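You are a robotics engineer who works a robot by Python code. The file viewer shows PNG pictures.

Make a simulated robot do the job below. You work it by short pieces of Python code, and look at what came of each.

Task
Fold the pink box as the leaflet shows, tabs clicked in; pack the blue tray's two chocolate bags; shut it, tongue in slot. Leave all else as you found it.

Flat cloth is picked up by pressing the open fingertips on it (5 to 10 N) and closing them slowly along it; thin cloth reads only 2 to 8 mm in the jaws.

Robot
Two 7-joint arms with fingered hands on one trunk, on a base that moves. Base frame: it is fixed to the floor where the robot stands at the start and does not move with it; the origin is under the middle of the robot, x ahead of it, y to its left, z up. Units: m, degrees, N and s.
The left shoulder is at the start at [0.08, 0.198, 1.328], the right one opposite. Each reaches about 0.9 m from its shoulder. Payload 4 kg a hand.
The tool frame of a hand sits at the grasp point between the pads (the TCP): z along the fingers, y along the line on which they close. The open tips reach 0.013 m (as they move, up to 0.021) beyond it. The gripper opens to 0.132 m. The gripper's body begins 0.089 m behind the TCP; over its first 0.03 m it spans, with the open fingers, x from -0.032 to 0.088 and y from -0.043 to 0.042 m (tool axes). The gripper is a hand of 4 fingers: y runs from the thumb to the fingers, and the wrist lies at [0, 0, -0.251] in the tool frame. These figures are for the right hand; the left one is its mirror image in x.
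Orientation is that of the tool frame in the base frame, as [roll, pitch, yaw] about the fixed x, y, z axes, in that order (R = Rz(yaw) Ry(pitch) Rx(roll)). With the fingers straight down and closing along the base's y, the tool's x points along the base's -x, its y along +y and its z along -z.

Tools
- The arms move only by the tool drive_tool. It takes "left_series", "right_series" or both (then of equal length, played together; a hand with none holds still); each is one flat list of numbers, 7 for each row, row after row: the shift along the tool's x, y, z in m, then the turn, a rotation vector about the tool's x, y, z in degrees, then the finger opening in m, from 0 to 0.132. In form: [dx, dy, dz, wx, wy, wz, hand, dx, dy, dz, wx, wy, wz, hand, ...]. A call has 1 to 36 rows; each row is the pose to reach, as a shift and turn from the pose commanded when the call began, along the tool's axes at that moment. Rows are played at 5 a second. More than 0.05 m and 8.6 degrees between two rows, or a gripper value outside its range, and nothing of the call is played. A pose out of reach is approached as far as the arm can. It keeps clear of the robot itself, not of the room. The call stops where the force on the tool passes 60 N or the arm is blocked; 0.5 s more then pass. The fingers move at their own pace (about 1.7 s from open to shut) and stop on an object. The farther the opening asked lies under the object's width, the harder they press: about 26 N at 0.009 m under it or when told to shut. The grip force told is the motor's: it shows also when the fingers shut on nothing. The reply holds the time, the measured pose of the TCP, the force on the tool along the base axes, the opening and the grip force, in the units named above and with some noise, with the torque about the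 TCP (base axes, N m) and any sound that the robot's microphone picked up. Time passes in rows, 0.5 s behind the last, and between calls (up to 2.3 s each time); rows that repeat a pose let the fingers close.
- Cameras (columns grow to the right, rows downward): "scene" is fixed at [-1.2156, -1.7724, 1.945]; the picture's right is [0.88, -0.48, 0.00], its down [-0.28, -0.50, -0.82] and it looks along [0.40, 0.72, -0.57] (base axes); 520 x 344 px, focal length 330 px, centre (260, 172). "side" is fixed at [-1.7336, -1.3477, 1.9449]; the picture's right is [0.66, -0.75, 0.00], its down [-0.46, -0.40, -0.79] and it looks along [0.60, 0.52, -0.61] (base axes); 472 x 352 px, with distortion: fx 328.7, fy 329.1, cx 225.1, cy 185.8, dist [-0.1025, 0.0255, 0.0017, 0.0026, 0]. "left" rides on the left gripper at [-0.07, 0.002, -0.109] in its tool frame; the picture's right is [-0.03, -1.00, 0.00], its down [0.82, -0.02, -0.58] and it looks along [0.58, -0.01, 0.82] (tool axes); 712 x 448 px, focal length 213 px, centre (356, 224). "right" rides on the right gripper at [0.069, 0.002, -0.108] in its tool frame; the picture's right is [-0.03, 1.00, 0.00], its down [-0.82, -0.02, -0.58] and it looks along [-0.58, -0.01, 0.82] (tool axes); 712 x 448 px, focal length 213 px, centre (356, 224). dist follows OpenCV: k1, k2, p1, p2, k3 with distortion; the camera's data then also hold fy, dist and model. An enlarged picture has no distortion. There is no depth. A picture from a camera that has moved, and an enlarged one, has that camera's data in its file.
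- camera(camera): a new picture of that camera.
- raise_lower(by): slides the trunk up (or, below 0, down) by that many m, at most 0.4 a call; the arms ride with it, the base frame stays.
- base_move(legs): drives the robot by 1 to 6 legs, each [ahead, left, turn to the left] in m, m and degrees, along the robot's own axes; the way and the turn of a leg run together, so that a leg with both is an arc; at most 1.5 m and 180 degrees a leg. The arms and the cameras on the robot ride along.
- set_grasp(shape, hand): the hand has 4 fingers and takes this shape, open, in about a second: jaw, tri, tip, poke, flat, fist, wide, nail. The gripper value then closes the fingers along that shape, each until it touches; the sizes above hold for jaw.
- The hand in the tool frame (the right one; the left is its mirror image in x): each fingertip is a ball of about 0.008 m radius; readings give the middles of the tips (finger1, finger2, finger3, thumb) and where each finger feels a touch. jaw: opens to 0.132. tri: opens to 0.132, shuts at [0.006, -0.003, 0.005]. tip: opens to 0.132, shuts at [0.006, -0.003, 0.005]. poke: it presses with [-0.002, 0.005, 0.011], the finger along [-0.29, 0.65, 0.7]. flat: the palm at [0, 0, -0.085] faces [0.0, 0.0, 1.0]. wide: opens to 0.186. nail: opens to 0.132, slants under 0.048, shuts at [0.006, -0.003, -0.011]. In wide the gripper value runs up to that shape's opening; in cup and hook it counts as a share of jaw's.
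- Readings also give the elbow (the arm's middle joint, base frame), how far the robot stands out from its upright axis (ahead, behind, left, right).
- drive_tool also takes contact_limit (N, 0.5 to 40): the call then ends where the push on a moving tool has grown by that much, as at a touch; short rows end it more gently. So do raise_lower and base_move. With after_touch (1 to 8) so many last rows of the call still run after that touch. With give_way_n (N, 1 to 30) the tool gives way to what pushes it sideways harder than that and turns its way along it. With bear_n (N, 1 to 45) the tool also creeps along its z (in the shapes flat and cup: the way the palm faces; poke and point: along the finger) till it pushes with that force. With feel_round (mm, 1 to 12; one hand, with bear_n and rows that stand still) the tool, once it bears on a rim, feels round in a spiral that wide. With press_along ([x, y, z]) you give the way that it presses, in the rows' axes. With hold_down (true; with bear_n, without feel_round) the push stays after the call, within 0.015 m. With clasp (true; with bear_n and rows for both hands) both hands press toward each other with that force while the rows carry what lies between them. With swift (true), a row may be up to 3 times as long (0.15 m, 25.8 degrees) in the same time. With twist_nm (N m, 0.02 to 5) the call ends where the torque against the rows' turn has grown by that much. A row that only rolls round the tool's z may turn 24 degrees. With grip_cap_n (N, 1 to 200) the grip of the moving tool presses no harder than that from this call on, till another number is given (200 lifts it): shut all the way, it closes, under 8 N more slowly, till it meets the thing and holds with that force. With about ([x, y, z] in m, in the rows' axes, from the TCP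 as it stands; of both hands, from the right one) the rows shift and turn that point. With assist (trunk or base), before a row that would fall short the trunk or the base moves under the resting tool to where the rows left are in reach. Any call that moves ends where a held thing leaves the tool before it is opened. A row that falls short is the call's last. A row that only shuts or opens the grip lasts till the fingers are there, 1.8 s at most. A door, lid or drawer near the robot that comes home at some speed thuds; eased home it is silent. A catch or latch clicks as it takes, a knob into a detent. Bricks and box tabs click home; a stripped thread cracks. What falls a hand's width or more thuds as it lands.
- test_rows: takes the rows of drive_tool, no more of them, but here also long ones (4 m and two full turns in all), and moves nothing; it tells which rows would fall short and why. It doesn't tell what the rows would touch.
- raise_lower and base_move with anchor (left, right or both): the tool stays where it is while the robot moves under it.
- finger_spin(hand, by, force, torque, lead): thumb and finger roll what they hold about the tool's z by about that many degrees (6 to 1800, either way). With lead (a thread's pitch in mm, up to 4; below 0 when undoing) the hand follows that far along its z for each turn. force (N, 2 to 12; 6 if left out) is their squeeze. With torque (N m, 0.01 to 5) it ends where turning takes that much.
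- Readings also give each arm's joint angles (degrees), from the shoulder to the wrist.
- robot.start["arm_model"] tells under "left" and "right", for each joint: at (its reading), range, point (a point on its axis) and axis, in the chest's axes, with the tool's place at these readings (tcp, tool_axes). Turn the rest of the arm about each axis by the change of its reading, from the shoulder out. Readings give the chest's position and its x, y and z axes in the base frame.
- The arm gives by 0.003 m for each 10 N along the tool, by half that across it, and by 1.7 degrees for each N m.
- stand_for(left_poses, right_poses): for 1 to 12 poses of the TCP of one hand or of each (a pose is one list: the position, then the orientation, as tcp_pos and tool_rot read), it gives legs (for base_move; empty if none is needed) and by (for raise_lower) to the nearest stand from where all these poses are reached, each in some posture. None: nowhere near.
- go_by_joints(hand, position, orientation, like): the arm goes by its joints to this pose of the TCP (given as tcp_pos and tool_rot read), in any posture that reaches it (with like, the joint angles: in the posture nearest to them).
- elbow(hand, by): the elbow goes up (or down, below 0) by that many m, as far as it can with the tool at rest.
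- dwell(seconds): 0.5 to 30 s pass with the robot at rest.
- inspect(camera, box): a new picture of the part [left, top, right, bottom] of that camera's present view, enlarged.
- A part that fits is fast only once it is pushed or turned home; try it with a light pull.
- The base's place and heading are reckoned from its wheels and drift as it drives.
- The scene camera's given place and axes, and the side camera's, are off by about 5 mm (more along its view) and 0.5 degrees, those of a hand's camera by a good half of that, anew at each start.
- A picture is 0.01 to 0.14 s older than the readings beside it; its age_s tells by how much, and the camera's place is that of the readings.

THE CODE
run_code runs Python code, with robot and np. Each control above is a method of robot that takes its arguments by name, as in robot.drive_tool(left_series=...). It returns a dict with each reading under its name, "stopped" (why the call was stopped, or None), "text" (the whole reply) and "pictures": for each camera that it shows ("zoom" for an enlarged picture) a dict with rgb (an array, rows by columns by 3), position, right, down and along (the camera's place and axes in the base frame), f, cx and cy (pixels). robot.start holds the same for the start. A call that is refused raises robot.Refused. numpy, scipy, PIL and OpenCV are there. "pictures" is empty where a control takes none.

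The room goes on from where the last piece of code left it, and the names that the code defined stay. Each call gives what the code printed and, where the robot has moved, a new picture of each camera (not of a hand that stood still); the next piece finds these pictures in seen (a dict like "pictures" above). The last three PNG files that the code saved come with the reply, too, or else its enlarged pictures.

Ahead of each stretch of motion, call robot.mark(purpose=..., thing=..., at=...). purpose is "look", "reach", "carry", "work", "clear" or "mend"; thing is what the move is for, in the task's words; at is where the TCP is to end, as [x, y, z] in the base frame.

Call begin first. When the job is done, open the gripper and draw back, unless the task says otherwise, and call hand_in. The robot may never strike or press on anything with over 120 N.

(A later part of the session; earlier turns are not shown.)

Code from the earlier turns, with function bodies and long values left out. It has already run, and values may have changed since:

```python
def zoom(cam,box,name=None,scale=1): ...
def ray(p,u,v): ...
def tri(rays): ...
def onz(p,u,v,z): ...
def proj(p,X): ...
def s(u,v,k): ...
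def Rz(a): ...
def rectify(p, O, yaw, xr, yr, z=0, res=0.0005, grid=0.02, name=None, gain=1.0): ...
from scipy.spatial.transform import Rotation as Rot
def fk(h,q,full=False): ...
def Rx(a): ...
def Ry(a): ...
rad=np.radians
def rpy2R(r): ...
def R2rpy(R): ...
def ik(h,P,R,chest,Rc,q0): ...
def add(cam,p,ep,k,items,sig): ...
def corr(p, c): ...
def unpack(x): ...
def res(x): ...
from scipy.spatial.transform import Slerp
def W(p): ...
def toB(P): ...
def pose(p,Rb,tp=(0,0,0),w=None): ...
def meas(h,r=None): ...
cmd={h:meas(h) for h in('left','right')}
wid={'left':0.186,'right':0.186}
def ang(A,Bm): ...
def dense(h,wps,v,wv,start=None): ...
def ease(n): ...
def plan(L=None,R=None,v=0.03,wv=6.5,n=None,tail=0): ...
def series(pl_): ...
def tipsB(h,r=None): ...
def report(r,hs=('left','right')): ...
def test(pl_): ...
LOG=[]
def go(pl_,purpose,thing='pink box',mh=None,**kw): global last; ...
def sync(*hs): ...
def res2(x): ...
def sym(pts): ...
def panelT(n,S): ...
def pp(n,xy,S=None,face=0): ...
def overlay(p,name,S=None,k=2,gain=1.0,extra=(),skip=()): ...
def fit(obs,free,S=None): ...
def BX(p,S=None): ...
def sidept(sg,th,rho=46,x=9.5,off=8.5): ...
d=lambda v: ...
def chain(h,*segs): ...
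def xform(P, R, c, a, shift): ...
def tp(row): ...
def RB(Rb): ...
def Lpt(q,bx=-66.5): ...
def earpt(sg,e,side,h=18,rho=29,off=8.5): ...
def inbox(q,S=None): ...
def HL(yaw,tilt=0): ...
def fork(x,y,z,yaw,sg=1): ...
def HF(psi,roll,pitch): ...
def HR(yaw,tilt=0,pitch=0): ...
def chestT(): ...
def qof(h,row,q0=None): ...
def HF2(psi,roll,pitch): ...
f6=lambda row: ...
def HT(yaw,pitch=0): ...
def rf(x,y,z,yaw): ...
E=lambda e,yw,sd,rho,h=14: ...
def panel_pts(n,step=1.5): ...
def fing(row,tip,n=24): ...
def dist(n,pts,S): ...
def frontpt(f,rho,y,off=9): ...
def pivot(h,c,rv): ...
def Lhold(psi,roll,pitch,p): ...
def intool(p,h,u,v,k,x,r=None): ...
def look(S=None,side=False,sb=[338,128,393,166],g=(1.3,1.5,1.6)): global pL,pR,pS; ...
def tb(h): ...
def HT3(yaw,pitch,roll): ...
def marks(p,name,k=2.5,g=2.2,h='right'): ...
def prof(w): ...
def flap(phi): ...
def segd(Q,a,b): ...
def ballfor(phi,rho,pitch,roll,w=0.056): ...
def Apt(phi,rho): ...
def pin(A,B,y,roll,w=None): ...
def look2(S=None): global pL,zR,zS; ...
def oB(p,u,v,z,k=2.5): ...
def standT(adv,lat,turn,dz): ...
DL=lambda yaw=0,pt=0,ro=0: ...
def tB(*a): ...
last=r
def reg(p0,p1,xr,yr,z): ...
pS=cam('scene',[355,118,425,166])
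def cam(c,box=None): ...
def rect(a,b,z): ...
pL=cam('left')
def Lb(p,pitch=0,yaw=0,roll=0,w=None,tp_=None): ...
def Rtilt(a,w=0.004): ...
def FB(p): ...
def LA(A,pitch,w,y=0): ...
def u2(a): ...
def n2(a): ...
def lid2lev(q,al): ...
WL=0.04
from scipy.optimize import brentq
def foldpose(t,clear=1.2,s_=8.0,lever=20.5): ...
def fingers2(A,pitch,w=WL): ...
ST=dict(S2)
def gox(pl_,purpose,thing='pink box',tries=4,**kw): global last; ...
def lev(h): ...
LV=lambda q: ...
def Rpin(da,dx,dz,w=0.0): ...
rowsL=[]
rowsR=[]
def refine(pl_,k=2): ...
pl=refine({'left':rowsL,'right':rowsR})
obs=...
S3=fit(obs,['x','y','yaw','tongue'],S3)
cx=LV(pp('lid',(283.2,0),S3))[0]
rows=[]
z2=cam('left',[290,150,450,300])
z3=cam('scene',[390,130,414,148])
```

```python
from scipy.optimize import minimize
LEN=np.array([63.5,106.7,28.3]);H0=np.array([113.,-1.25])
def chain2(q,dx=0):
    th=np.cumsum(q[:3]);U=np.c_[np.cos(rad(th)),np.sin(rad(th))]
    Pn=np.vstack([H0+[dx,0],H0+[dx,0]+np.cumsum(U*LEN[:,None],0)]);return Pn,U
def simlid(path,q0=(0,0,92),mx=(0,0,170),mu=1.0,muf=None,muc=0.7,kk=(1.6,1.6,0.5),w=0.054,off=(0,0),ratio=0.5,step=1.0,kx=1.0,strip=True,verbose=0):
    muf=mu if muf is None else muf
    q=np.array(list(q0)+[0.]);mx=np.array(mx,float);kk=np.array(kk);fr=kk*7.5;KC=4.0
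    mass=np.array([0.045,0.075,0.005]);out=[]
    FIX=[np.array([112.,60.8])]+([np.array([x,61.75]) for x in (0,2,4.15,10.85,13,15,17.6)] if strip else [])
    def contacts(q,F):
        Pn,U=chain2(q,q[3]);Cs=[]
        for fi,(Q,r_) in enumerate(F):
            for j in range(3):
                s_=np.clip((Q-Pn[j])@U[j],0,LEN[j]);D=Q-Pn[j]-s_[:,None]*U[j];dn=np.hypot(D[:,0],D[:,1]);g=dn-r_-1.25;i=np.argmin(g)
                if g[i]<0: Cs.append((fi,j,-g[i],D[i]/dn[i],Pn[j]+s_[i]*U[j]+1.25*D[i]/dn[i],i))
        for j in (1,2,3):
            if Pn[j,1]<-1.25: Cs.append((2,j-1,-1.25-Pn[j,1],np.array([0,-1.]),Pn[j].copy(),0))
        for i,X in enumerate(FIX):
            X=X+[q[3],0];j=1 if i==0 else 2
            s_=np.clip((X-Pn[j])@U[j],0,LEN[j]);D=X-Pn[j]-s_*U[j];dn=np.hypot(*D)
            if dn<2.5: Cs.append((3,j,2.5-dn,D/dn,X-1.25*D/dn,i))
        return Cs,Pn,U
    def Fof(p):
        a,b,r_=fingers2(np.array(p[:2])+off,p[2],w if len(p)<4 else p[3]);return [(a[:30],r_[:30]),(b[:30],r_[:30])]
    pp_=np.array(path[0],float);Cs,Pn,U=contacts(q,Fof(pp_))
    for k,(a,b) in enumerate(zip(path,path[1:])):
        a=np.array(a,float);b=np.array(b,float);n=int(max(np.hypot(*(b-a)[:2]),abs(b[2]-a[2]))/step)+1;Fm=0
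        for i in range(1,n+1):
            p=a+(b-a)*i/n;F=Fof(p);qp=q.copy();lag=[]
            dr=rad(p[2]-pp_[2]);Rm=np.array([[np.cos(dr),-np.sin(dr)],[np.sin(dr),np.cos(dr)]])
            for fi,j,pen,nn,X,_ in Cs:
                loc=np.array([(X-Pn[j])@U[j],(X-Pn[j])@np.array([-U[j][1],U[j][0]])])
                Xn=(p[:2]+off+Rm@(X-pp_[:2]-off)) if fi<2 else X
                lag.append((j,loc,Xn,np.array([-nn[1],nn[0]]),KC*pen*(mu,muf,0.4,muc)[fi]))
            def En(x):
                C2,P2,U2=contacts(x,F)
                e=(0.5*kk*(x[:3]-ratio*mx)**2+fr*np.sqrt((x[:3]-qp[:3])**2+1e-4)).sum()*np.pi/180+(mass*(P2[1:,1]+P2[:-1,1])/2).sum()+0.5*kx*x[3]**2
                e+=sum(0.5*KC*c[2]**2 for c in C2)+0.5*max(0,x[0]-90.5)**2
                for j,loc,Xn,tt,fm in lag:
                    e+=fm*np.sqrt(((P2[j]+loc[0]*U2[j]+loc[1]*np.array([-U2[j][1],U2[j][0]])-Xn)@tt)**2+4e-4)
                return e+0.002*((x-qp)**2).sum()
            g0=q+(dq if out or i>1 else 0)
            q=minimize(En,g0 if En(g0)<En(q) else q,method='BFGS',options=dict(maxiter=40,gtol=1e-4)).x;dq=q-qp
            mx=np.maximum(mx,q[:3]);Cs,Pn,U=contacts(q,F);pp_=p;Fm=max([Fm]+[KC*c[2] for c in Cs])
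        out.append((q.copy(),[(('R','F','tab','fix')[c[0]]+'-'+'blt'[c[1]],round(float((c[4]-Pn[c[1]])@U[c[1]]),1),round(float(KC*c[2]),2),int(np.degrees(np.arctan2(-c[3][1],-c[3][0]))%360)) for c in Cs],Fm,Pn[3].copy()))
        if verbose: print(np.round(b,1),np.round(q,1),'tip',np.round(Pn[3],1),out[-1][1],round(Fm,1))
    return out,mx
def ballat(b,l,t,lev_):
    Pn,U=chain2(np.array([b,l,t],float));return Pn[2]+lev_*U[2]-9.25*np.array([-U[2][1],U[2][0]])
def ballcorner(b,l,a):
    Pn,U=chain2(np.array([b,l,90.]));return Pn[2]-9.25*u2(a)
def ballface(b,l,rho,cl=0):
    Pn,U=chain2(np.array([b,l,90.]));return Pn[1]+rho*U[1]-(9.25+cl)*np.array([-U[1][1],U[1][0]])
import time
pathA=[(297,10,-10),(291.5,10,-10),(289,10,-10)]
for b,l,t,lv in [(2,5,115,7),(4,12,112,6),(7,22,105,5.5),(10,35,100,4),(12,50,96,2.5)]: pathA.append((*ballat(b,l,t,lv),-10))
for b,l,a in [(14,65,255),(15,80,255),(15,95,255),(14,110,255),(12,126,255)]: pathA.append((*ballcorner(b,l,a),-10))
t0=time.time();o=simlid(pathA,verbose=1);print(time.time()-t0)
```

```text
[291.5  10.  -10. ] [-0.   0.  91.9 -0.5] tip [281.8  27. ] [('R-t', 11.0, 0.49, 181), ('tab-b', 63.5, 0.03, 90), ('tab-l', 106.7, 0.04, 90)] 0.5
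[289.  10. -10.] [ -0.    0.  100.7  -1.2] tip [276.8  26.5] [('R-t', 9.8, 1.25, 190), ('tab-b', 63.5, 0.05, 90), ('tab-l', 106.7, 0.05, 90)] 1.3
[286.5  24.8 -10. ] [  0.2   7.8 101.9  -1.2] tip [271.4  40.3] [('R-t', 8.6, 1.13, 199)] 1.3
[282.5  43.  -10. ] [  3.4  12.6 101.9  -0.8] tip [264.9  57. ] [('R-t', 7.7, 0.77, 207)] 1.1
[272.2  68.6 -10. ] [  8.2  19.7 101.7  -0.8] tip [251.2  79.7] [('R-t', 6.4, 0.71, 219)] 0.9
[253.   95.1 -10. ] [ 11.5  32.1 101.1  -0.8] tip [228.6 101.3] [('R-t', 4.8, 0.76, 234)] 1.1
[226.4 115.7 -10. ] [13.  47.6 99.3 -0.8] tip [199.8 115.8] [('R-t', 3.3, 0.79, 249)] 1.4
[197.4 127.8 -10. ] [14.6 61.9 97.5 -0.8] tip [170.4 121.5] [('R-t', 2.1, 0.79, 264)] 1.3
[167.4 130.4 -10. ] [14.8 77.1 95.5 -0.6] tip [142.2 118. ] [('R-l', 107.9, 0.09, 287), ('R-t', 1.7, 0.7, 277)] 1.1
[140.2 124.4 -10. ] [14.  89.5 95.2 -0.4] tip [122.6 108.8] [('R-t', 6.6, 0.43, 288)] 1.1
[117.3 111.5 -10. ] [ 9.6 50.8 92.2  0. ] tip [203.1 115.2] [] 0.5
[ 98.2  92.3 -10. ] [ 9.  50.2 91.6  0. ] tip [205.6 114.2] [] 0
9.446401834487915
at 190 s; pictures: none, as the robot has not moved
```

```python
def mkpath(z0=8.7):
    P=[(297,z0,-5),(291.5,z0,-5),(289,z0,-5)]
    for b,l,t,lv,p in [(2,5,110,6.5,-9),(5,11,106,4.5,-15),(9,19,103,2.2,-21)]: P.append((*ballat(b,l,t,lv),p))
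    for b,l,a,p in [(14,28,228,-26),(18,42,228,-28),(21,57,228,-28),(22,72,228,-28),(22,87,228,-28),(21,102,228,-28),(19,116,228,-28)]: P.append((*ballcorner(b,l,a),p))
    for b,l,rho in [(17,125,103),(15,127,85),(15,127,65),(15,127,50)]: P.append((*ballface(b,l,rho),-28))
    return P
pathA=mkpath()
for mu in (0.6,1.0,1.5):
    print('mu',mu);o=simlid(pathA,mu=mu,verbose=1,step=1.5)
q0=None
for p in pathA:
    z=qof('left',LA(p[:2],p[2],0.054),q0);q0=z[0] if isinstance(z,tuple) else z;print(np.round(p),np.round(q0),z[1:] if isinstance(z,tuple) else '')
```

```text
mu 0.6
[291.5   8.7  -5. ] [-0.   0.  91.9 -0.5] tip [281.8  27. ] [('R-t', 9.7, 0.52, 181), ('tab-b', 63.5, 0.02, 90), ('tab-l', 106.7, 0.04, 90)] 0.5
[289.    8.7  -5. ] [ -0.    0.  100.5  -1.4] tip [276.7  26.5] [('R-t', 8.5, 1.48, 190), ('tab-b', 63.5, 0.06, 90), ('tab-l', 106.7, 0.12, 90)] 1.5
[287.7  24.   -9. ] [  1.2   6.5 100.8  -0.9] tip [272.3  41.3] [('R-t', 7.0, 0.85, 198)] 1.4
[284.3  42.4 -15. ] [  6.1   9.1 100.1  -0.7] tip [266.3  59.1] [('R-t', 5.5, 0.61, 205)] 0.9
[275.5  66.5 -21. ] [10.8 15.7 98.4 -0.7] tip [254.   81.4] [('R-t', 3.8, 0.63, 214)] 0.8
[260.1  92.4 -26. ] [15.8 23.8 96.6 -0.7] tip [235.2 103.7] [('R-t', 2.5, 0.61, 226)] 0.8
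[232.9 117.7 -28. ] [ 9.6 22.6 92.7 -0. ] tip [249.7  89.4] [] 1.3
[200.7 132.7 -28. ] [ 8.8 21.8 91.9 -0. ] tip [252.4  86.6] [] 0
[170.6 135.9 -28. ] [ 8.4 21.4 91.5 -0. ] tip [253.7  85.2] [] 0
[143.3 130.3 -28. ] [ 8.1 21.1 91.2 -0. ] tip [254.7  84.2] [] 0
[120.4 117.9 -28. ] [ 7.8 20.9 91.  -0. ] tip [255.5  83.3] [] 0
[103.8 101.7 -28. ] [ 7.7 20.7 90.8  0. ] tip [256.1  82.6] [] 0
[ 98.3  88.  -28. ] [ 7.5 20.6 90.6 -0. ] tip [256.5  82.1] [] 0
[113.1  74.8 -28. ] [ 7.4 20.4 90.5 -0. ] tip [256.9  81.6] [] 0
[128.8  62.5 -28. ] [ 7.2 20.3 90.4  0. ] tip [257.4  81. ] [] 0
[140.6  53.3 -28. ] [ 7.1 20.2 90.3 -0. ] tip [257.7  80.7] [] 0
mu 1.0
[291.5   8.7  -5. ] [-0.   0.  91.9 -0.5] tip [281.8  27. ] [('R-t', 9.7, 0.52, 181), ('tab-b', 63.5, 0.02, 90), ('tab-l', 106.7, 0.04, 90)] 0.5
[289.    8.7  -5. ] [ -0.    0.  100.5  -1.4] tip [276.7  26.5] [('R-t', 8.5, 1.48, 190), ('tab-b', 63.5, 0.06, 90), ('tab-l', 106.7, 0.13, 90)] 1.5
[287.7  24.   -9. ] [  1.2   6.5 100.8  -0.9] tip [272.3  41.3] [('R-t', 6.9, 0.85, 198)] 1.4
[284.3  42.4 -15. ] [  6.1   9.2 100.1  -0.7] tip [266.2  59.3] [('R-t', 5.3, 0.63, 205)] 0.9
[275.5  66.5 -21. ] [10.7 16.1 98.  -0.7] tip [253.8  81.8] [('R-t', 3.4, 0.66, 214)] 0.8
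[260.1  92.4 -26. ] [15.6 24.7 95.3 -0.7] tip [234.6 104.6] [('R-l', 107.9, 0.08, 235), ('R-t', 1.5, 0.58, 225)] 0.8
[232.9 117.7 -28. ] [18.4 40.2 92.9 -0.8] tip [203.1 123.4] [('R-l', 107.9, 0.39, 237), ('R-t', -0.1, 0.39, 237)] 0.9
[200.7 132.7 -28. ] [20.4 56.4 92.3 -0.7] tip [168.4 130.1] [('R-l', 107.9, 0.46, 240), ('R-t', -0.4, 0.46, 240)] 0.7
[170.6 135.9 -28. ] [20.6 72.2 91.9 -0.6] tip [138.3 125.4] [('R-l', 107.8, 0.51, 243), ('R-t', -0.6, 0.51, 243)] 0.7
[143.3 130.3 -28. ] [20.  87.9 91.5 -0.5] tip [112.8 112.6] [('R-l', 107.6, 0.56, 245), ('R-t', -0.9, 0.56, 245)] 0.7
[120.4 117.9 -28. ] [ 18.4 103.4  91.2  -0.3] tip [93.  94.1] [('R-l', 107.4, 0.6, 246), ('R-t', -1.0, 0.6, 246)] 0.7
[103.8 101.7 -28. ] [ 16.1 117.7  90.9   0.2] tip [80.2 73.5] [('R-l', 107.2, 0.71, 247), ('R-t', -1.2, 0.71, 247)] 0.7
[ 98.3  88.  -28. ] [ 10.6 128.9  90.6   0.5] tip [76.6 57.9] [('R-l', 107.1, 0.75, 246), ('R-t', -1.2, 0.75, 246)] 0.7
[113.1  74.8 -28. ] [ -0.2 134.9  86.5  -0.2] tip [80.  55.8] [('R-l', 98.7, 2.5, 224), ('tab-b', 63.5, 0.79, 90), ('fix-l', 89.6, 1.68, 44)] 3.3
[128.8  62.5 -28. ] [  0.1 133.2  86.4  -0.1] tip [81.5 58.4] [('R-l', 79.0, 1.16, 223)] 2.2
[140.6  53.3 -28. ] [ -0.  131.1  86.4  -0.1] tip [83.8 61.9] [('R-l', 64.6, 1.37, 221), ('tab-b', 63.5, 0.21, 90)] 1.4
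mu 1.5
[291.5   8.7  -5. ] [-0.   0.  91.9 -0.5] tip [281.8  27. ] [('R-t', 9.7, 0.52, 181), ('tab-b', 63.5, 0.02, 90), ('tab-l', 106.7, 0.04, 90)] 0.5
[289.    8.7  -5. ] [ -0.    0.  100.5  -1.4] tip [276.7  26.5] [('R-t', 8.5, 1.48, 190), ('tab-b', 63.5, 0.07, 90), ('tab-l', 106.7, 0.13, 90)] 1.5
[287.7  24.   -9. ] [  1.2   6.5 100.8  -0.9] tip [272.3  41.3] [('R-t', 6.9, 0.86, 198)] 1.4
[284.3  42.4 -15. ] [  6.1   9.2 100.1  -0.7] tip [266.2  59.3] [('R-t', 5.2, 0.63, 205)] 0.9
[275.5  66.5 -21. ] [10.6 16.2 97.9 -0.7] tip [253.7  81.9] [('R-t', 3.3, 0.67, 214)] 0.8
[260.1  92.4 -26. ] [15.5 25.  94.9 -0.7] tip [234.5 104.9] [('R-l', 107.9, 0.15, 233), ('R-t', 1.3, 0.52, 225)] 0.8
[232.9 117.7 -28. ] [18.5 40.3 92.8 -0.8] tip [202.8 123.6] [('R-l', 107.9, 0.4, 235), ('R-t', -0.1, 0.4, 235)] 0.8
[200.7 132.7 -28. ] [20.5 56.4 92.2 -0.7] tip [168.1 130.3] [('R-l', 107.9, 0.46, 238), ('R-t', -0.4, 0.46, 238)] 0.7
[170.6 135.9 -28. ] [20.9 72.2 91.8 -0.6] tip [137.9 125.5] [('R-l', 107.8, 0.51, 240), ('R-t', -0.7, 0.51, 240)] 0.7
[143.3 130.3 -28. ] [20.3 87.7 91.5 -0.5] tip [112.4 112.8] [('R-l', 107.6, 0.55, 242), ('R-t', -0.9, 0.55, 242)] 0.7
[120.4 117.9 -28. ] [ 18.7 103.2  91.1  -0.3] tip [92.6 94.2] [('R-l', 107.4, 0.59, 243), ('R-t', -1.1, 0.59, 243)] 0.7
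[103.8 101.7 -28. ] [ 16.5 117.5  90.8   0.2] tip [79.8 73.6] [('R-l', 107.1, 0.69, 244), ('R-t', -1.2, 0.69, 244)] 0.7
[ 98.3  88.  -28. ] [ 11.  128.7  90.6   0.5] tip [76.3 58. ] [('R-l', 107.0, 0.72, 244), ('R-t', -1.2, 0.72, 244)] 0.7
[113.1  74.8 -28. ] [ -1.2 135.8  77.    1.6] tip [79.1 58.6] [('R-l', 100.7, 4.92, 224), ('tab-b', 63.5, 5.15, 90), ('fix-l', 90.4, 4.34, 44)] 6.3
[128.8  62.5 -28. ] [ -0.1 133.6  78.1   0.5] tip [79.5 61.2] [('R-l', 79.5, 1.16, 223), ('tab-b', 63.5, 0.52, 90)] 5.0
[140.6  53.3 -28. ] [ -0.2 131.5  78.3   0.4] tip [81.8 64.7] [('R-l', 65.0, 1.38, 221), ('tab-b', 63.5, 0.72, 90)] 1.4
[297.   9.  -5.] [ -1. -10.  47.  61. 135. 130. -27.] (np.float64(8.88377415552156e-05),)
[292.   9.  -5.] [ -1. -11.  48.  62. 134. 131. -27.] (np.float64(7.468783695927771e-06),)
[289.   9.  -5.] [ -2. -12.  48.  63. 134. 131. -27.] (np.float64(3.363582987946785e-06),)
[288.  24.  -9.] [ -1. -10.  52.  57. 130. 138. -33.] (np.float64(7.545928485860015e-05),)
[284.  42. -15.] [  0.  -7.  59.  47. 125. 148. -40.] (np.float64(0.00011648776935678857),)
[275.  67. -21.] [  1.  -6.  69.  33. 119. 157. -48.] (np.float64(0.00013664257930364395),)
[260.  92. -26.] [  1.  -5.  81.  18. 115. 163. -54.] (np.float64(0.00012773278993818106),)
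[233. 118. -28.] [  0. -10.  94.   7. 116. 163. -53.] (np.float64(4.531390114534019),)
[201. 133. -28.] [ -1. -11.  94.   6. 117. 163. -51.] (np.float64(35.047237032738735),)
[171. 136. -28.] [ -2. -39.  94.  46. 119. 163. -47.] (np.float64(47.37823297941435),)
[143. 130. -28.] [ -4. -49.  94.  57. 120. 163. -45.] (np.float64(45.149240707480885),)
[120. 118. -28.] [ -6. -54.  94.  60. 120. 163. -44.] (np.float64(36.36491251928248),)
[104. 102. -28.] [ -7. -55.  94.  60. 120. 163. -43.] (np.float64(24.875843630484347),)
[ 98.  88. -28.] [ -7. -54.  94.  56. 120. 163. -43.] (np.float64(15.508136549118275),)
[113.  75. -28.] [ -6. -48.  94.  48. 119. 163. -45.] (np.float64(6.903305018791854),)
[129.  62. -28.] [ -5. -42.  92.  42. 119. 163. -47.] (np.float64(6.478990705726516e-05),)
[141.  53. -28.] [ -4. -37.  89.  41. 120. 162. -46.] (np.float64(2.7317970364221863e-05),)
at 190 s; pictures: none, as the robot has not moved
```

```python
for j in robot.start['arm_model']['left']['joints'] if 'joints' in robot.start['arm_model']['left'] else [robot.start['arm_model']['left']]: print(j)
c0,Rc0=chestT()
def minpitch(A,dz=0,dx=0,roll=0,yaw=0,w=0.054):
    c=c0+np.array([0,0,dz])+Rc0[:,0]*dx;q=np.array(last['left_joint angles']);best=None
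    for p in range(10,-50,-4):
        row=pose(FB((A[0],0,A[1])),HF2(yaw,roll,p),(18,-(w*500+8),5.2),w)
        qq,e=ik('left',row[0],row[1],c,Rc0,q)
        if e<0.5: best=p;q=qq
        elif best is not None: break
    return best
pts=[(289,9),(260,92),(201,133),(143,130),(98,88),(141,53),(185,25),(125,55)]
for dz,dx in [(0,0),(0.09,0),(0.09,0.06),(0.09,-0.06),(0,-0.06)]:
    print(dz,dx,[minpitch(A,dz,dx) for A in pts])
for ro in (-15,15): print('roll',ro,[minpitch(A,0,0,roll=ro) for A in pts])
```

```text
{'at': [-28.28, -0.91, 46.49, 72.36, 106.41, 163.24, -135.29], 'range': [[-107.0, 107.0], [-66.0, 124.0], [-26.0, 95.0], [2.0, 147.0], [-164.0, 164.0], [-164.0, 164.0], [-172.0, 172.0]], 'point': [[0.0781, 0.1986, 0.1001], [0.0783, 0.1986, 0.0001], [0.0761, 0.1997, -0.1678], [0.2041, 0.1309, -0.2594], [0.2949, 0.082, -0.2454], [0.4562, -0.0048, -0.1479], [0.4563, -0.0049, -0.2179]], 'axis': [[-0.0013, 0.0008, 1.0], [-0.4738, -0.8806, 0.0001], [-0.4738, -0.8806, 0.0001], [-0.4738, -0.8806, 0.0001], [-0.7774, 0.4182, -0.4698], [-0.6165, 0.6096, 0.4983], [-0.0019, 0.0011, 1.0]], 'slides': [False, False, False, False, False, False, False], 'tcp': [0.4567, -0.0051, -0.3993], 'tool_axes': [[-1.0, -0.0002, -0.0019], [-0.0002, 1.0, -0.0011], [0.0019, -0.0011, -1.0]]}
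0 0 [-42, -30, -10, -10, -22, -42, -42, -30]
0.09 0 [-34, -46, -38, -42, -46, -46, -46, -46]
0.09 0.06 [-42, -46, -42, -34, -46, -46, -46, -46]
0.09 -0.06 [-22, -38, -46, -42, -46, -46, -42, -46]
0 -0.06 [-30, -46, -26, -10, -22, -38, -46, -38]
roll -15 [-42, -34, -18, -18, -26, -42, -46, -38]
roll 15 [-38, -26, -2, 2, -10, -26, -38, -22]
at 190 s; pictures: none, as the robot has not moved
```

```python
SP=70.3
def frontfor(Fb,p): return np.array(Fb)+SP*u2(p)+1.0*n2(p)     # rear ball for a given front ball
def twoc(b,l,drop=5.0):
    # rear ball on the back wall 'drop' below the hinge, front ball on the lid
    Pn,U=chain2(np.array([b,l,90.]));A=Pn[1]-drop*U[0]-9.25*np.array([-U[0][1],U[0][0]])
    nl=np.array([-U[1][1],U[1][0]])
    p=brentq(lambda p:(A-SP*u2(p)-1.0*n2(p)-Pn[1])@nl+9.75,-70,10);return (*A,p)
def mkpath(z0=8.5,p0=-3):
    P=[(297,z0,p0),(291.5,z0,p0),(289,z0,p0)]
    for b,l,t,lv,p in [(1,6,110,6.3,-9),(3,14,107,4.0,-16),(5,25,104,1.5,-23)]: P.append((*ballat(b,l,t,lv),p))
    for b,l,a,p in [(8,38,228,-28),(11,52,230,-30),(14,67,232,-30),(16,82,234,-30),(17,97,236,-30),(17,110,238,-30),(16,120,238,-30),(14,126,238,-30)]: P.append((*ballcorner(b,l,a),p))
    return P
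pathA=mkpath()
for mu,off in [(0.6,(0,0)),(0.8,(1.2,1)),(1.2,(-1.5,0))]:
    print('mu',mu,off);o,mx=simlid(pathA,mu=mu,off=np.array(off),step=1.5);print([np.round(a[0][:3]).tolist() for a in o],o[-1][1],max(a[2] for a in o))
for b,l,dr in [(40,114,2),(50,108,2),(60,100,2),(70,92,2),(80,84,3),(87,78,4),(89,82,5),(90,86,6),(90,90,7)]: print(b,l,np.round(twoc(b,l,dr),1),np.round(chain2(np.array([b,l,92.]))[0][3],1))
```

```text
mu 0.6 (0, 0)
[[-0.0, 0.0, 92.0], [-0.0, 0.0, 100.0], [1.0, 7.0, 101.0], [5.0, 12.0, 101.0], [7.0, 22.0, 99.0], [9.0, 35.0, 95.0], [12.0, 48.0, 94.0], [7.0, 34.0, 93.0], [6.0, 34.0, 92.0], [6.0, 33.0, 92.0], [6.0, 33.0, 91.0], [6.0, 33.0, 91.0], [6.0, 33.0, 91.0]] [] 1.5158524988757947
mu 0.8 (1.2, 1)
[[-0.0, 0.0, 92.0], [-0.0, 0.0, 96.0], [3.0, 4.0, 96.0], [7.0, 7.0, 96.0], [10.0, 17.0, 96.0], [12.0, 31.0, 95.0], [13.0, 48.0, 93.0], [15.0, 64.0, 92.0], [16.0, 80.0, 92.0], [16.0, 96.0, 92.0], [15.0, 110.0, 91.0], [14.0, 120.0, 91.0], [12.0, 126.0, 91.0]] [('R-l', 107.2, 0.76, 250), ('R-t', -1.2, 0.76, 250)] 1.3747690805081163
mu 1.2 (-1.5, 0)
[[-0.0, 0.0, 96.0], [-0.0, 0.0, 106.0], [0.0, 8.0, 107.0], [1.0, 17.0, 102.0], [4.0, 26.0, 98.0], [8.0, 38.0, 94.0], [11.0, 52.0, 93.0], [14.0, 67.0, 92.0], [16.0, 82.0, 92.0], [17.0, 97.0, 91.0], [17.0, 110.0, 91.0], [17.0, 120.0, 91.0], [15.0, 126.0, 91.0]] [('R-l', 106.9, 0.64, 241), ('R-t', -1.2, 0.64, 241)] 2.0076406482318063
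40 114 [166.1  31.2 -39.4] [54.2 60.5]
50 108 [159.6  39.9 -34.7] [45.2 60.8]
60 100 [151.8  47.4 -31.7] [35.7 63.3]
70 92 [142.7  53.4 -28.7] [25.4 64.2]
80 84 [132.6  56.7 -26.4] [14.6 63.2]
87 78 [125.4  57.7 -25.4] [ 6.9 62.2]
89 82 [123.3  57.1 -20.8] [ 5.3 50.8]
90 86 [122.2  56.2 -17.2] [ 5.6 41.4]
90 90 [122.2  55.2 -14.6] [ 7.3 34. ]
at 190 s; pictures: none, as the robot has not moved
```

```python
ST=dict(S3,tongue=92)
W2=0.054
rows=[LA(A,p,WL,y=-0.5) for A,p in [((270,18.5),0),((277,21.5),0),((286,22),-1),((295,20),-2)]]+[LA((303,19),-3,W2,y=-0.5),LA((304,18),-3,W2,y=-0.5)]
r=gox({'left':rows},'clear',thing='tongue')
robot.mark(purpose='reach',thing='lid of the pink box',at=[round(float(a),4) for a in cmd['left'][0]])
r=robot.raise_lower(by=0.085,anchor='both');last=r;LOG.append(r);report(r)
lev('left');lev('right')
look(ST,sb=[375,122,420,156])
z2=cam('left',[290,150,450,300]);overlay(z2,'a.png',ST,2,1.5)
```

```text
stopped: None clock 191.3
   left_force: [-0.3, 0.2, -0.5]
   left_wrist_torque: [0.04, 0.03, 0.0]
   left_width: 0.0534
   left_finger_force: 0.1
   left_joint angles: [-1.5, -11.4, 48.7, 63.4, 133.9, 129.7, -26.2]
   right_force: [0.1, -0.1, 1.3]
   right_wrist_torque: [0.03, 0.0, -0.02]
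   right_width: 0.0117
   right_finger_force: 11.0
   right_touch: [-, [-0.0184, 0.0089, 0.0047], [-0.0175, -0.0098, 0.0049], -]
   right_joint angles: [-47.1, -28.7, 23.5, 115.0, 138.9, 127.7, -15.9]
   left joints allow a turn about the tool's z of: [150.0, -210.0]
left tcpB [231.5  13.5  25.2] err [ 0.6 -0.8  0.2] 0.45 tipsB [[196.4, 31.5, 21.7], [195.8, -4.6, 21.6], [265.8, -5.7, 18.4], [266.9, 31.6, 18.3]]
right tcpB [-33.4 -70.9  35.5] err [-0.2 -0.2 -0.3] 0.31 tipsB [[-35.4, -88.7, 31.8], [-46.0, -53.0, 31.9], [-18.2, -52.8, 33.8], [-24.4, -88.5, 30.6]]
stopped: None clock 193.7
   left_force: [-0.8, -0.1, -0.8]
   left_wrist_torque: [0.0, -0.02, -0.03]
   left_width: 0.0534
   left_finger_force: 0.0
   left_joint angles: [-1.5, -7.1, 39.7, 55.5, 145.0, 110.5, -15.4]
   right_force: [0.0, 0.2, 0.7]
   right_wrist_torque: [0.02, -0.01, 0.0]
   right_width: 0.0117
   right_finger_force: 10.6
   right_touch: [-, [-0.0183, 0.0087, 0.0052], [-0.0174, -0.0105, 0.0053], -]
   right_joint angles: [-47.2, -29.0, 21.4, 102.5, 150.9, 105.6, -4.7]
left tcpB [231.4  13.5  25.1] err [ 0.5 -0.8  0.1] 0.36 tipsB [[196.3, 31.5, 21.6], [195.7, -4.6, 21.6], [265.7, -5.7, 18.2], [266.8, 31.6, 18.1]]
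right tcpB [-33.8 -70.5  35.4] err [-0.6  0.1 -0.4] 0.37 tipsB [[-35.7, -88.4, 31.7], [-46.4, -52.6, 31.8], [-18.6, -52.5, 33.8], [-24.8, -88.2, 30.5]]
left tips level [[234.5, 34.1, 21.6], [234.4, -2.0, 21.6], [304.4, -2.0, 18.2], [305.0, 35.3, 18.1]]
right tips level [[4.3, -89.3, 31.7], [-6.9, -53.7, 31.8], [20.9, -53.1, 33.8], [15.2, -88.9, 30.5]]
at 194 s; pictures: scene, left, side, b.png, c.png, a.png
```

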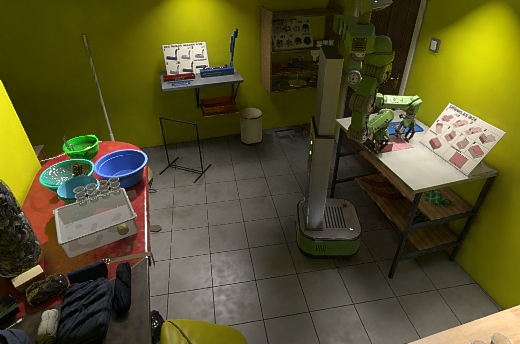

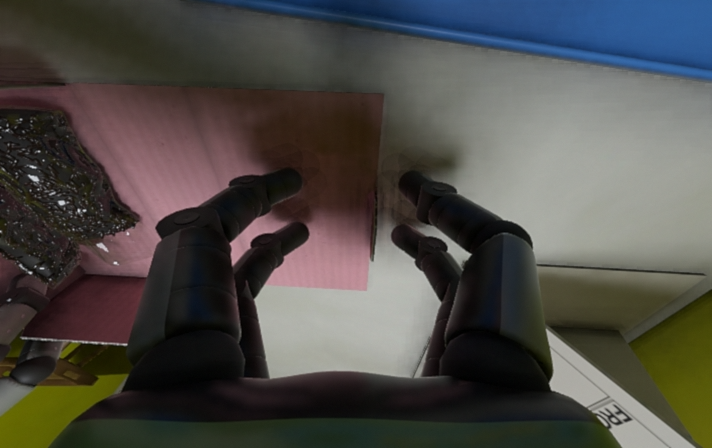

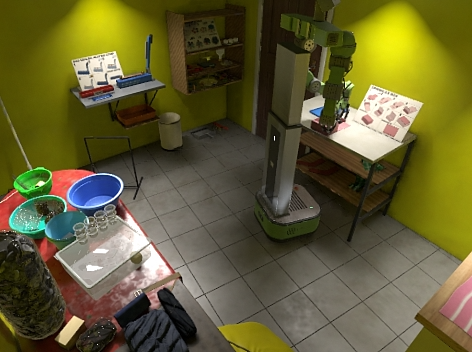

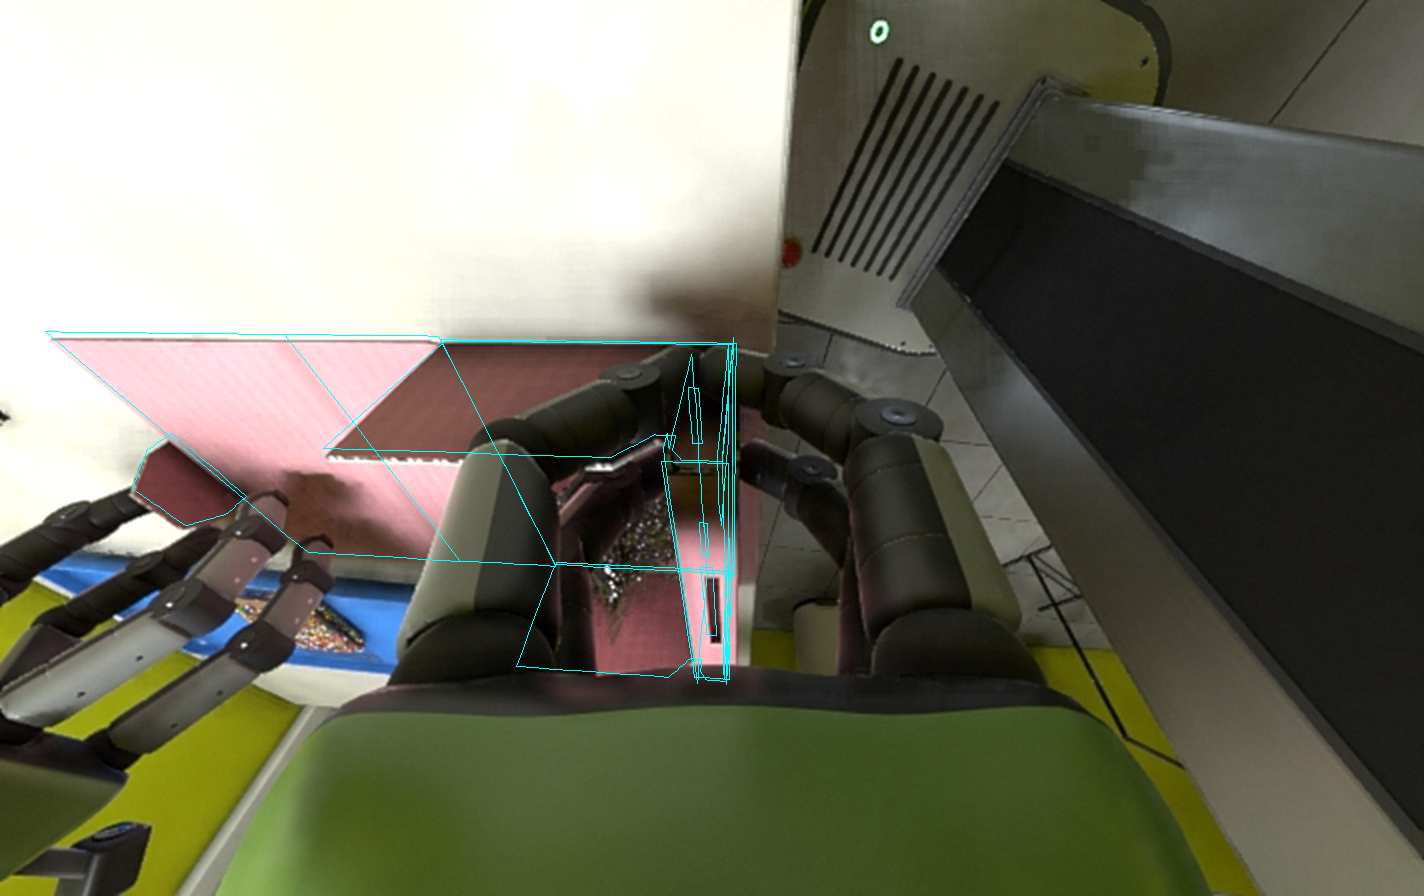

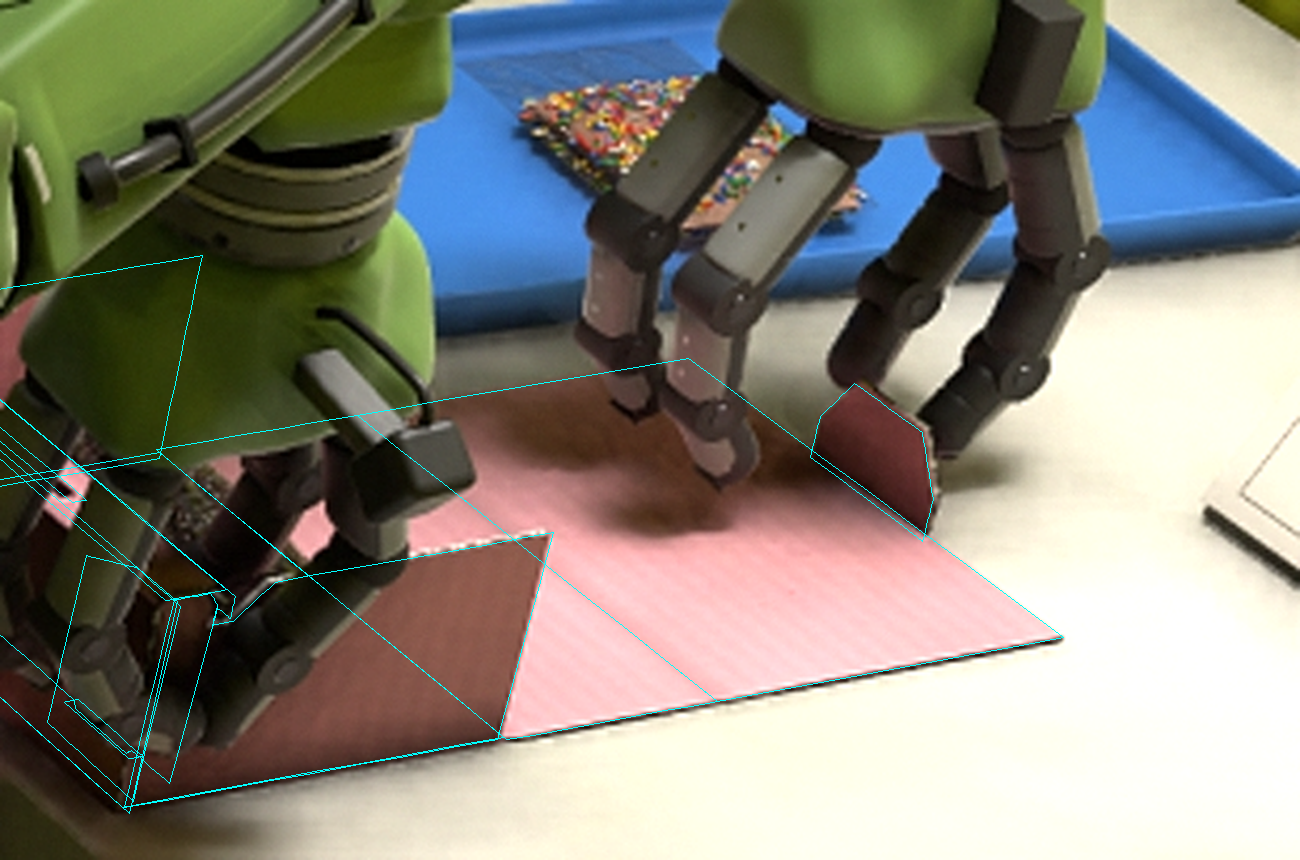

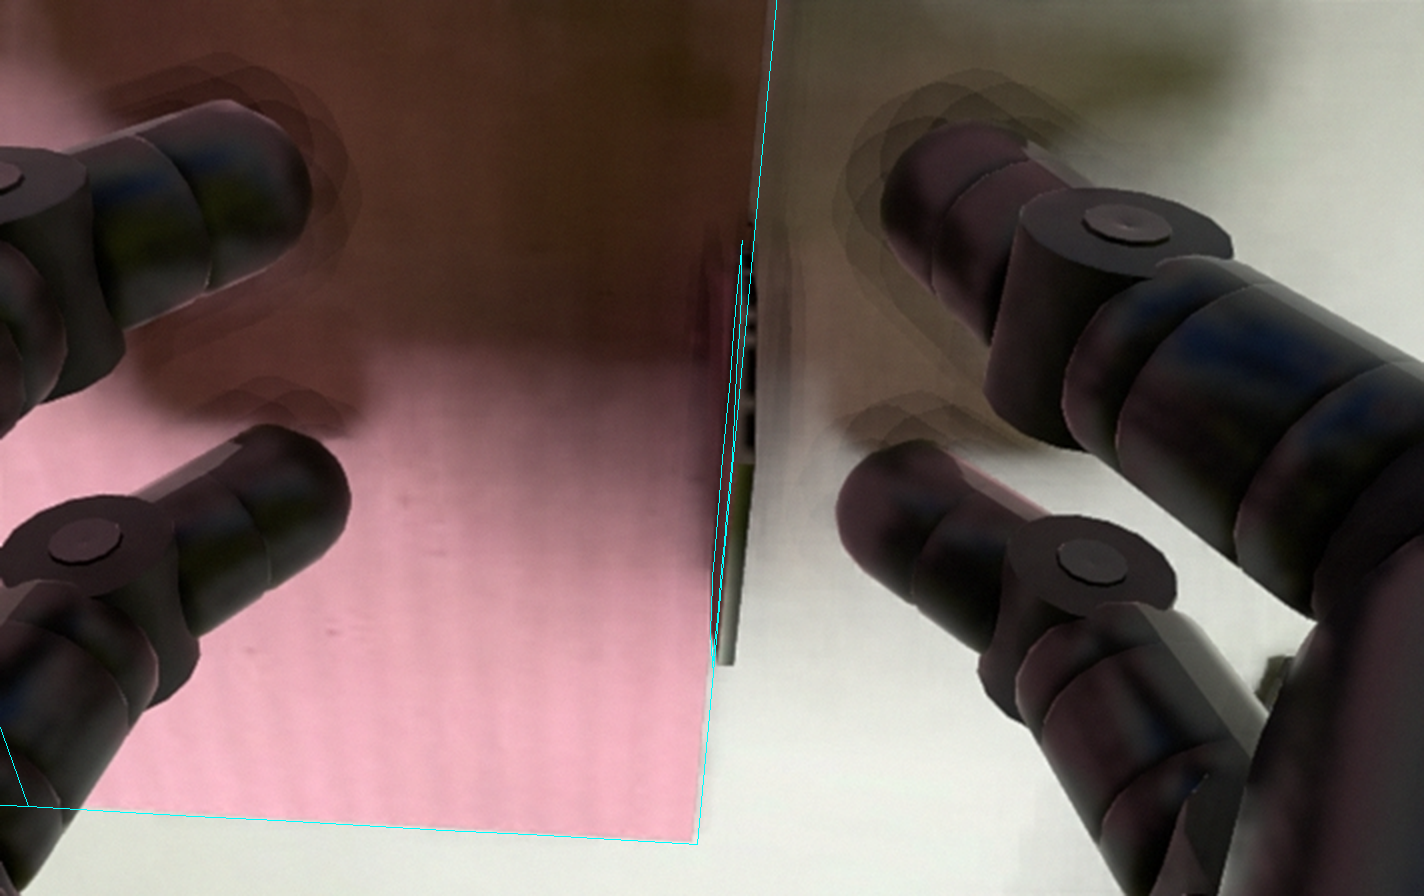

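```python
pathA=mkpath(z0=8.8)
OFF=np.array([-1.0,0.3])
def LP(p,y=1.0,w=W2): return LA(np.array(p[:2])+OFF,p[2],w,y=y)
pl=plan(L=[LP((299,11,-3)),LP((294,8.6,-3)),LP((289.3,8.6,-3))],v=0.008)
r=gox(pl,'reach',thing='lid of the pink box',contact_limit=4);lev('left')
if not r['stopped'] and isinstance(r['left_touch'][2],list):
    pl=plan(L=[LP(p) for p in pathA[3:7]],v=0.012,wv=4)
    print(len(pl['left']))
    r=gox(pl,'work',thing='lid of the pink box');lev('left')
    S4=dict(ST,back=8,lid=38,tongue=94)
else: S4=dict(ST)
look(S4,sb=[368,112,420,156])
z2=cam('left',[290,150,450,300]);overlay(z2,'a.png',S4,2,1.5)
```

```text
stopped: None clock 195.0
   left_force: [0.2, -0.1, 0.2]
   left_wrist_torque: [-0.01, -0.01, -0.02]
   left_width: 0.0538
   left_finger_force: 0.2
   left_touch: [-, -, [0.0178, -0.0302, 0.0082], -]
   left_joint angles: [-2.1, -10.2, 39.8, 57.9, 145.5, 109.4, -14.2]
   right_force: [-1.2, 0.1, 0.4]
   right_wrist_torque: [0.01, 0.03, 0.01]
   right_width: 0.0117
   right_finger_force: 11.2
   right_touch: [-, [-0.0179, 0.0097, 0.0048], [-0.018, -0.0101, 0.0053], -]
   right_joint angles: [-47.2, -29.0, 21.4, 102.6, 150.9, 105.6, -4.7]
   left joints allow a turn about the tool's z of: [160.0, -190.0]
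left tcpB [215.5  16.2  16.7] err [0.3 0.1 0.8] 0.38 tipsB [[180.4, 34.2, 13.2], [179.7, -1.9, 13.2], [250.6, -1.6, 9.9], [251.0, 34.2, 9.7]]
right tcpB [-33.7 -70.6  35.5] err [-0.6  0.  -0.3] 0.32 tipsB [[-35.7, -88.5, 31.8], [-46.3, -52.7, 31.9], [-18.6, -52.6, 33.9], [-24.8, -88.3, 30.6]]
left tips level [[218.6, 36.6, 13.2], [218.4, 0.5, 13.2], [289.2, 1.8, 9.9], [289.1, 37.6, 9.7]]
10
stopped: None clock 197.4
   left_force: [0.1, 0.0, -0.4]
   left_wrist_torque: [-0.02, 0.03, 0.02]
   left_width: 0.0533
   left_finger_force: 0.1
   left_joint angles: [1.4, -0.9, 58.6, 30.0, 125.6, 151.4, -44.0]
   right_force: [0.2, -0.4, 0.9]
   right_wrist_torque: [0.01, -0.03, 0.03]
   right_width: 0.0117
   right_finger_force: 10.7
   right_touch: [-, [-0.0187, 0.0091, 0.0055], [-0.0183, -0.0103, 0.0049], -]
   right_joint angles: [-47.3, -29.1, 21.4, 102.6, 150.9, 105.6, -4.6]
   left joints allow a turn about the tool's z of: [140.0, -220.0]
left tcpB [189.2  17.2 113.3] err [0.8 0.7 0.8] 0.39 tipsB [[156.0, 35.3, 125.1], [155.2, -0.8, 125.2], [217.5, -1.6, 92.0], [218.3, 35.2, 92.0]]
right tcpB [-33.9 -70.6  35.5] err [-0.7  0.1 -0.3] 0.32 tipsB [[-35.9, -88.4, 31.8], [-46.4, -52.6, 31.9], [-18.7, -52.6, 33.9], [-24.9, -88.2, 30.6]]
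left tips level [[194.1, 37.3, 125.1], [193.8, 1.2, 125.2], [256.1, 1.4, 92.0], [256.4, 38.2, 92.0]]
at 197 s; pictures: scene, left, side, b.png, c.png, a.png
```

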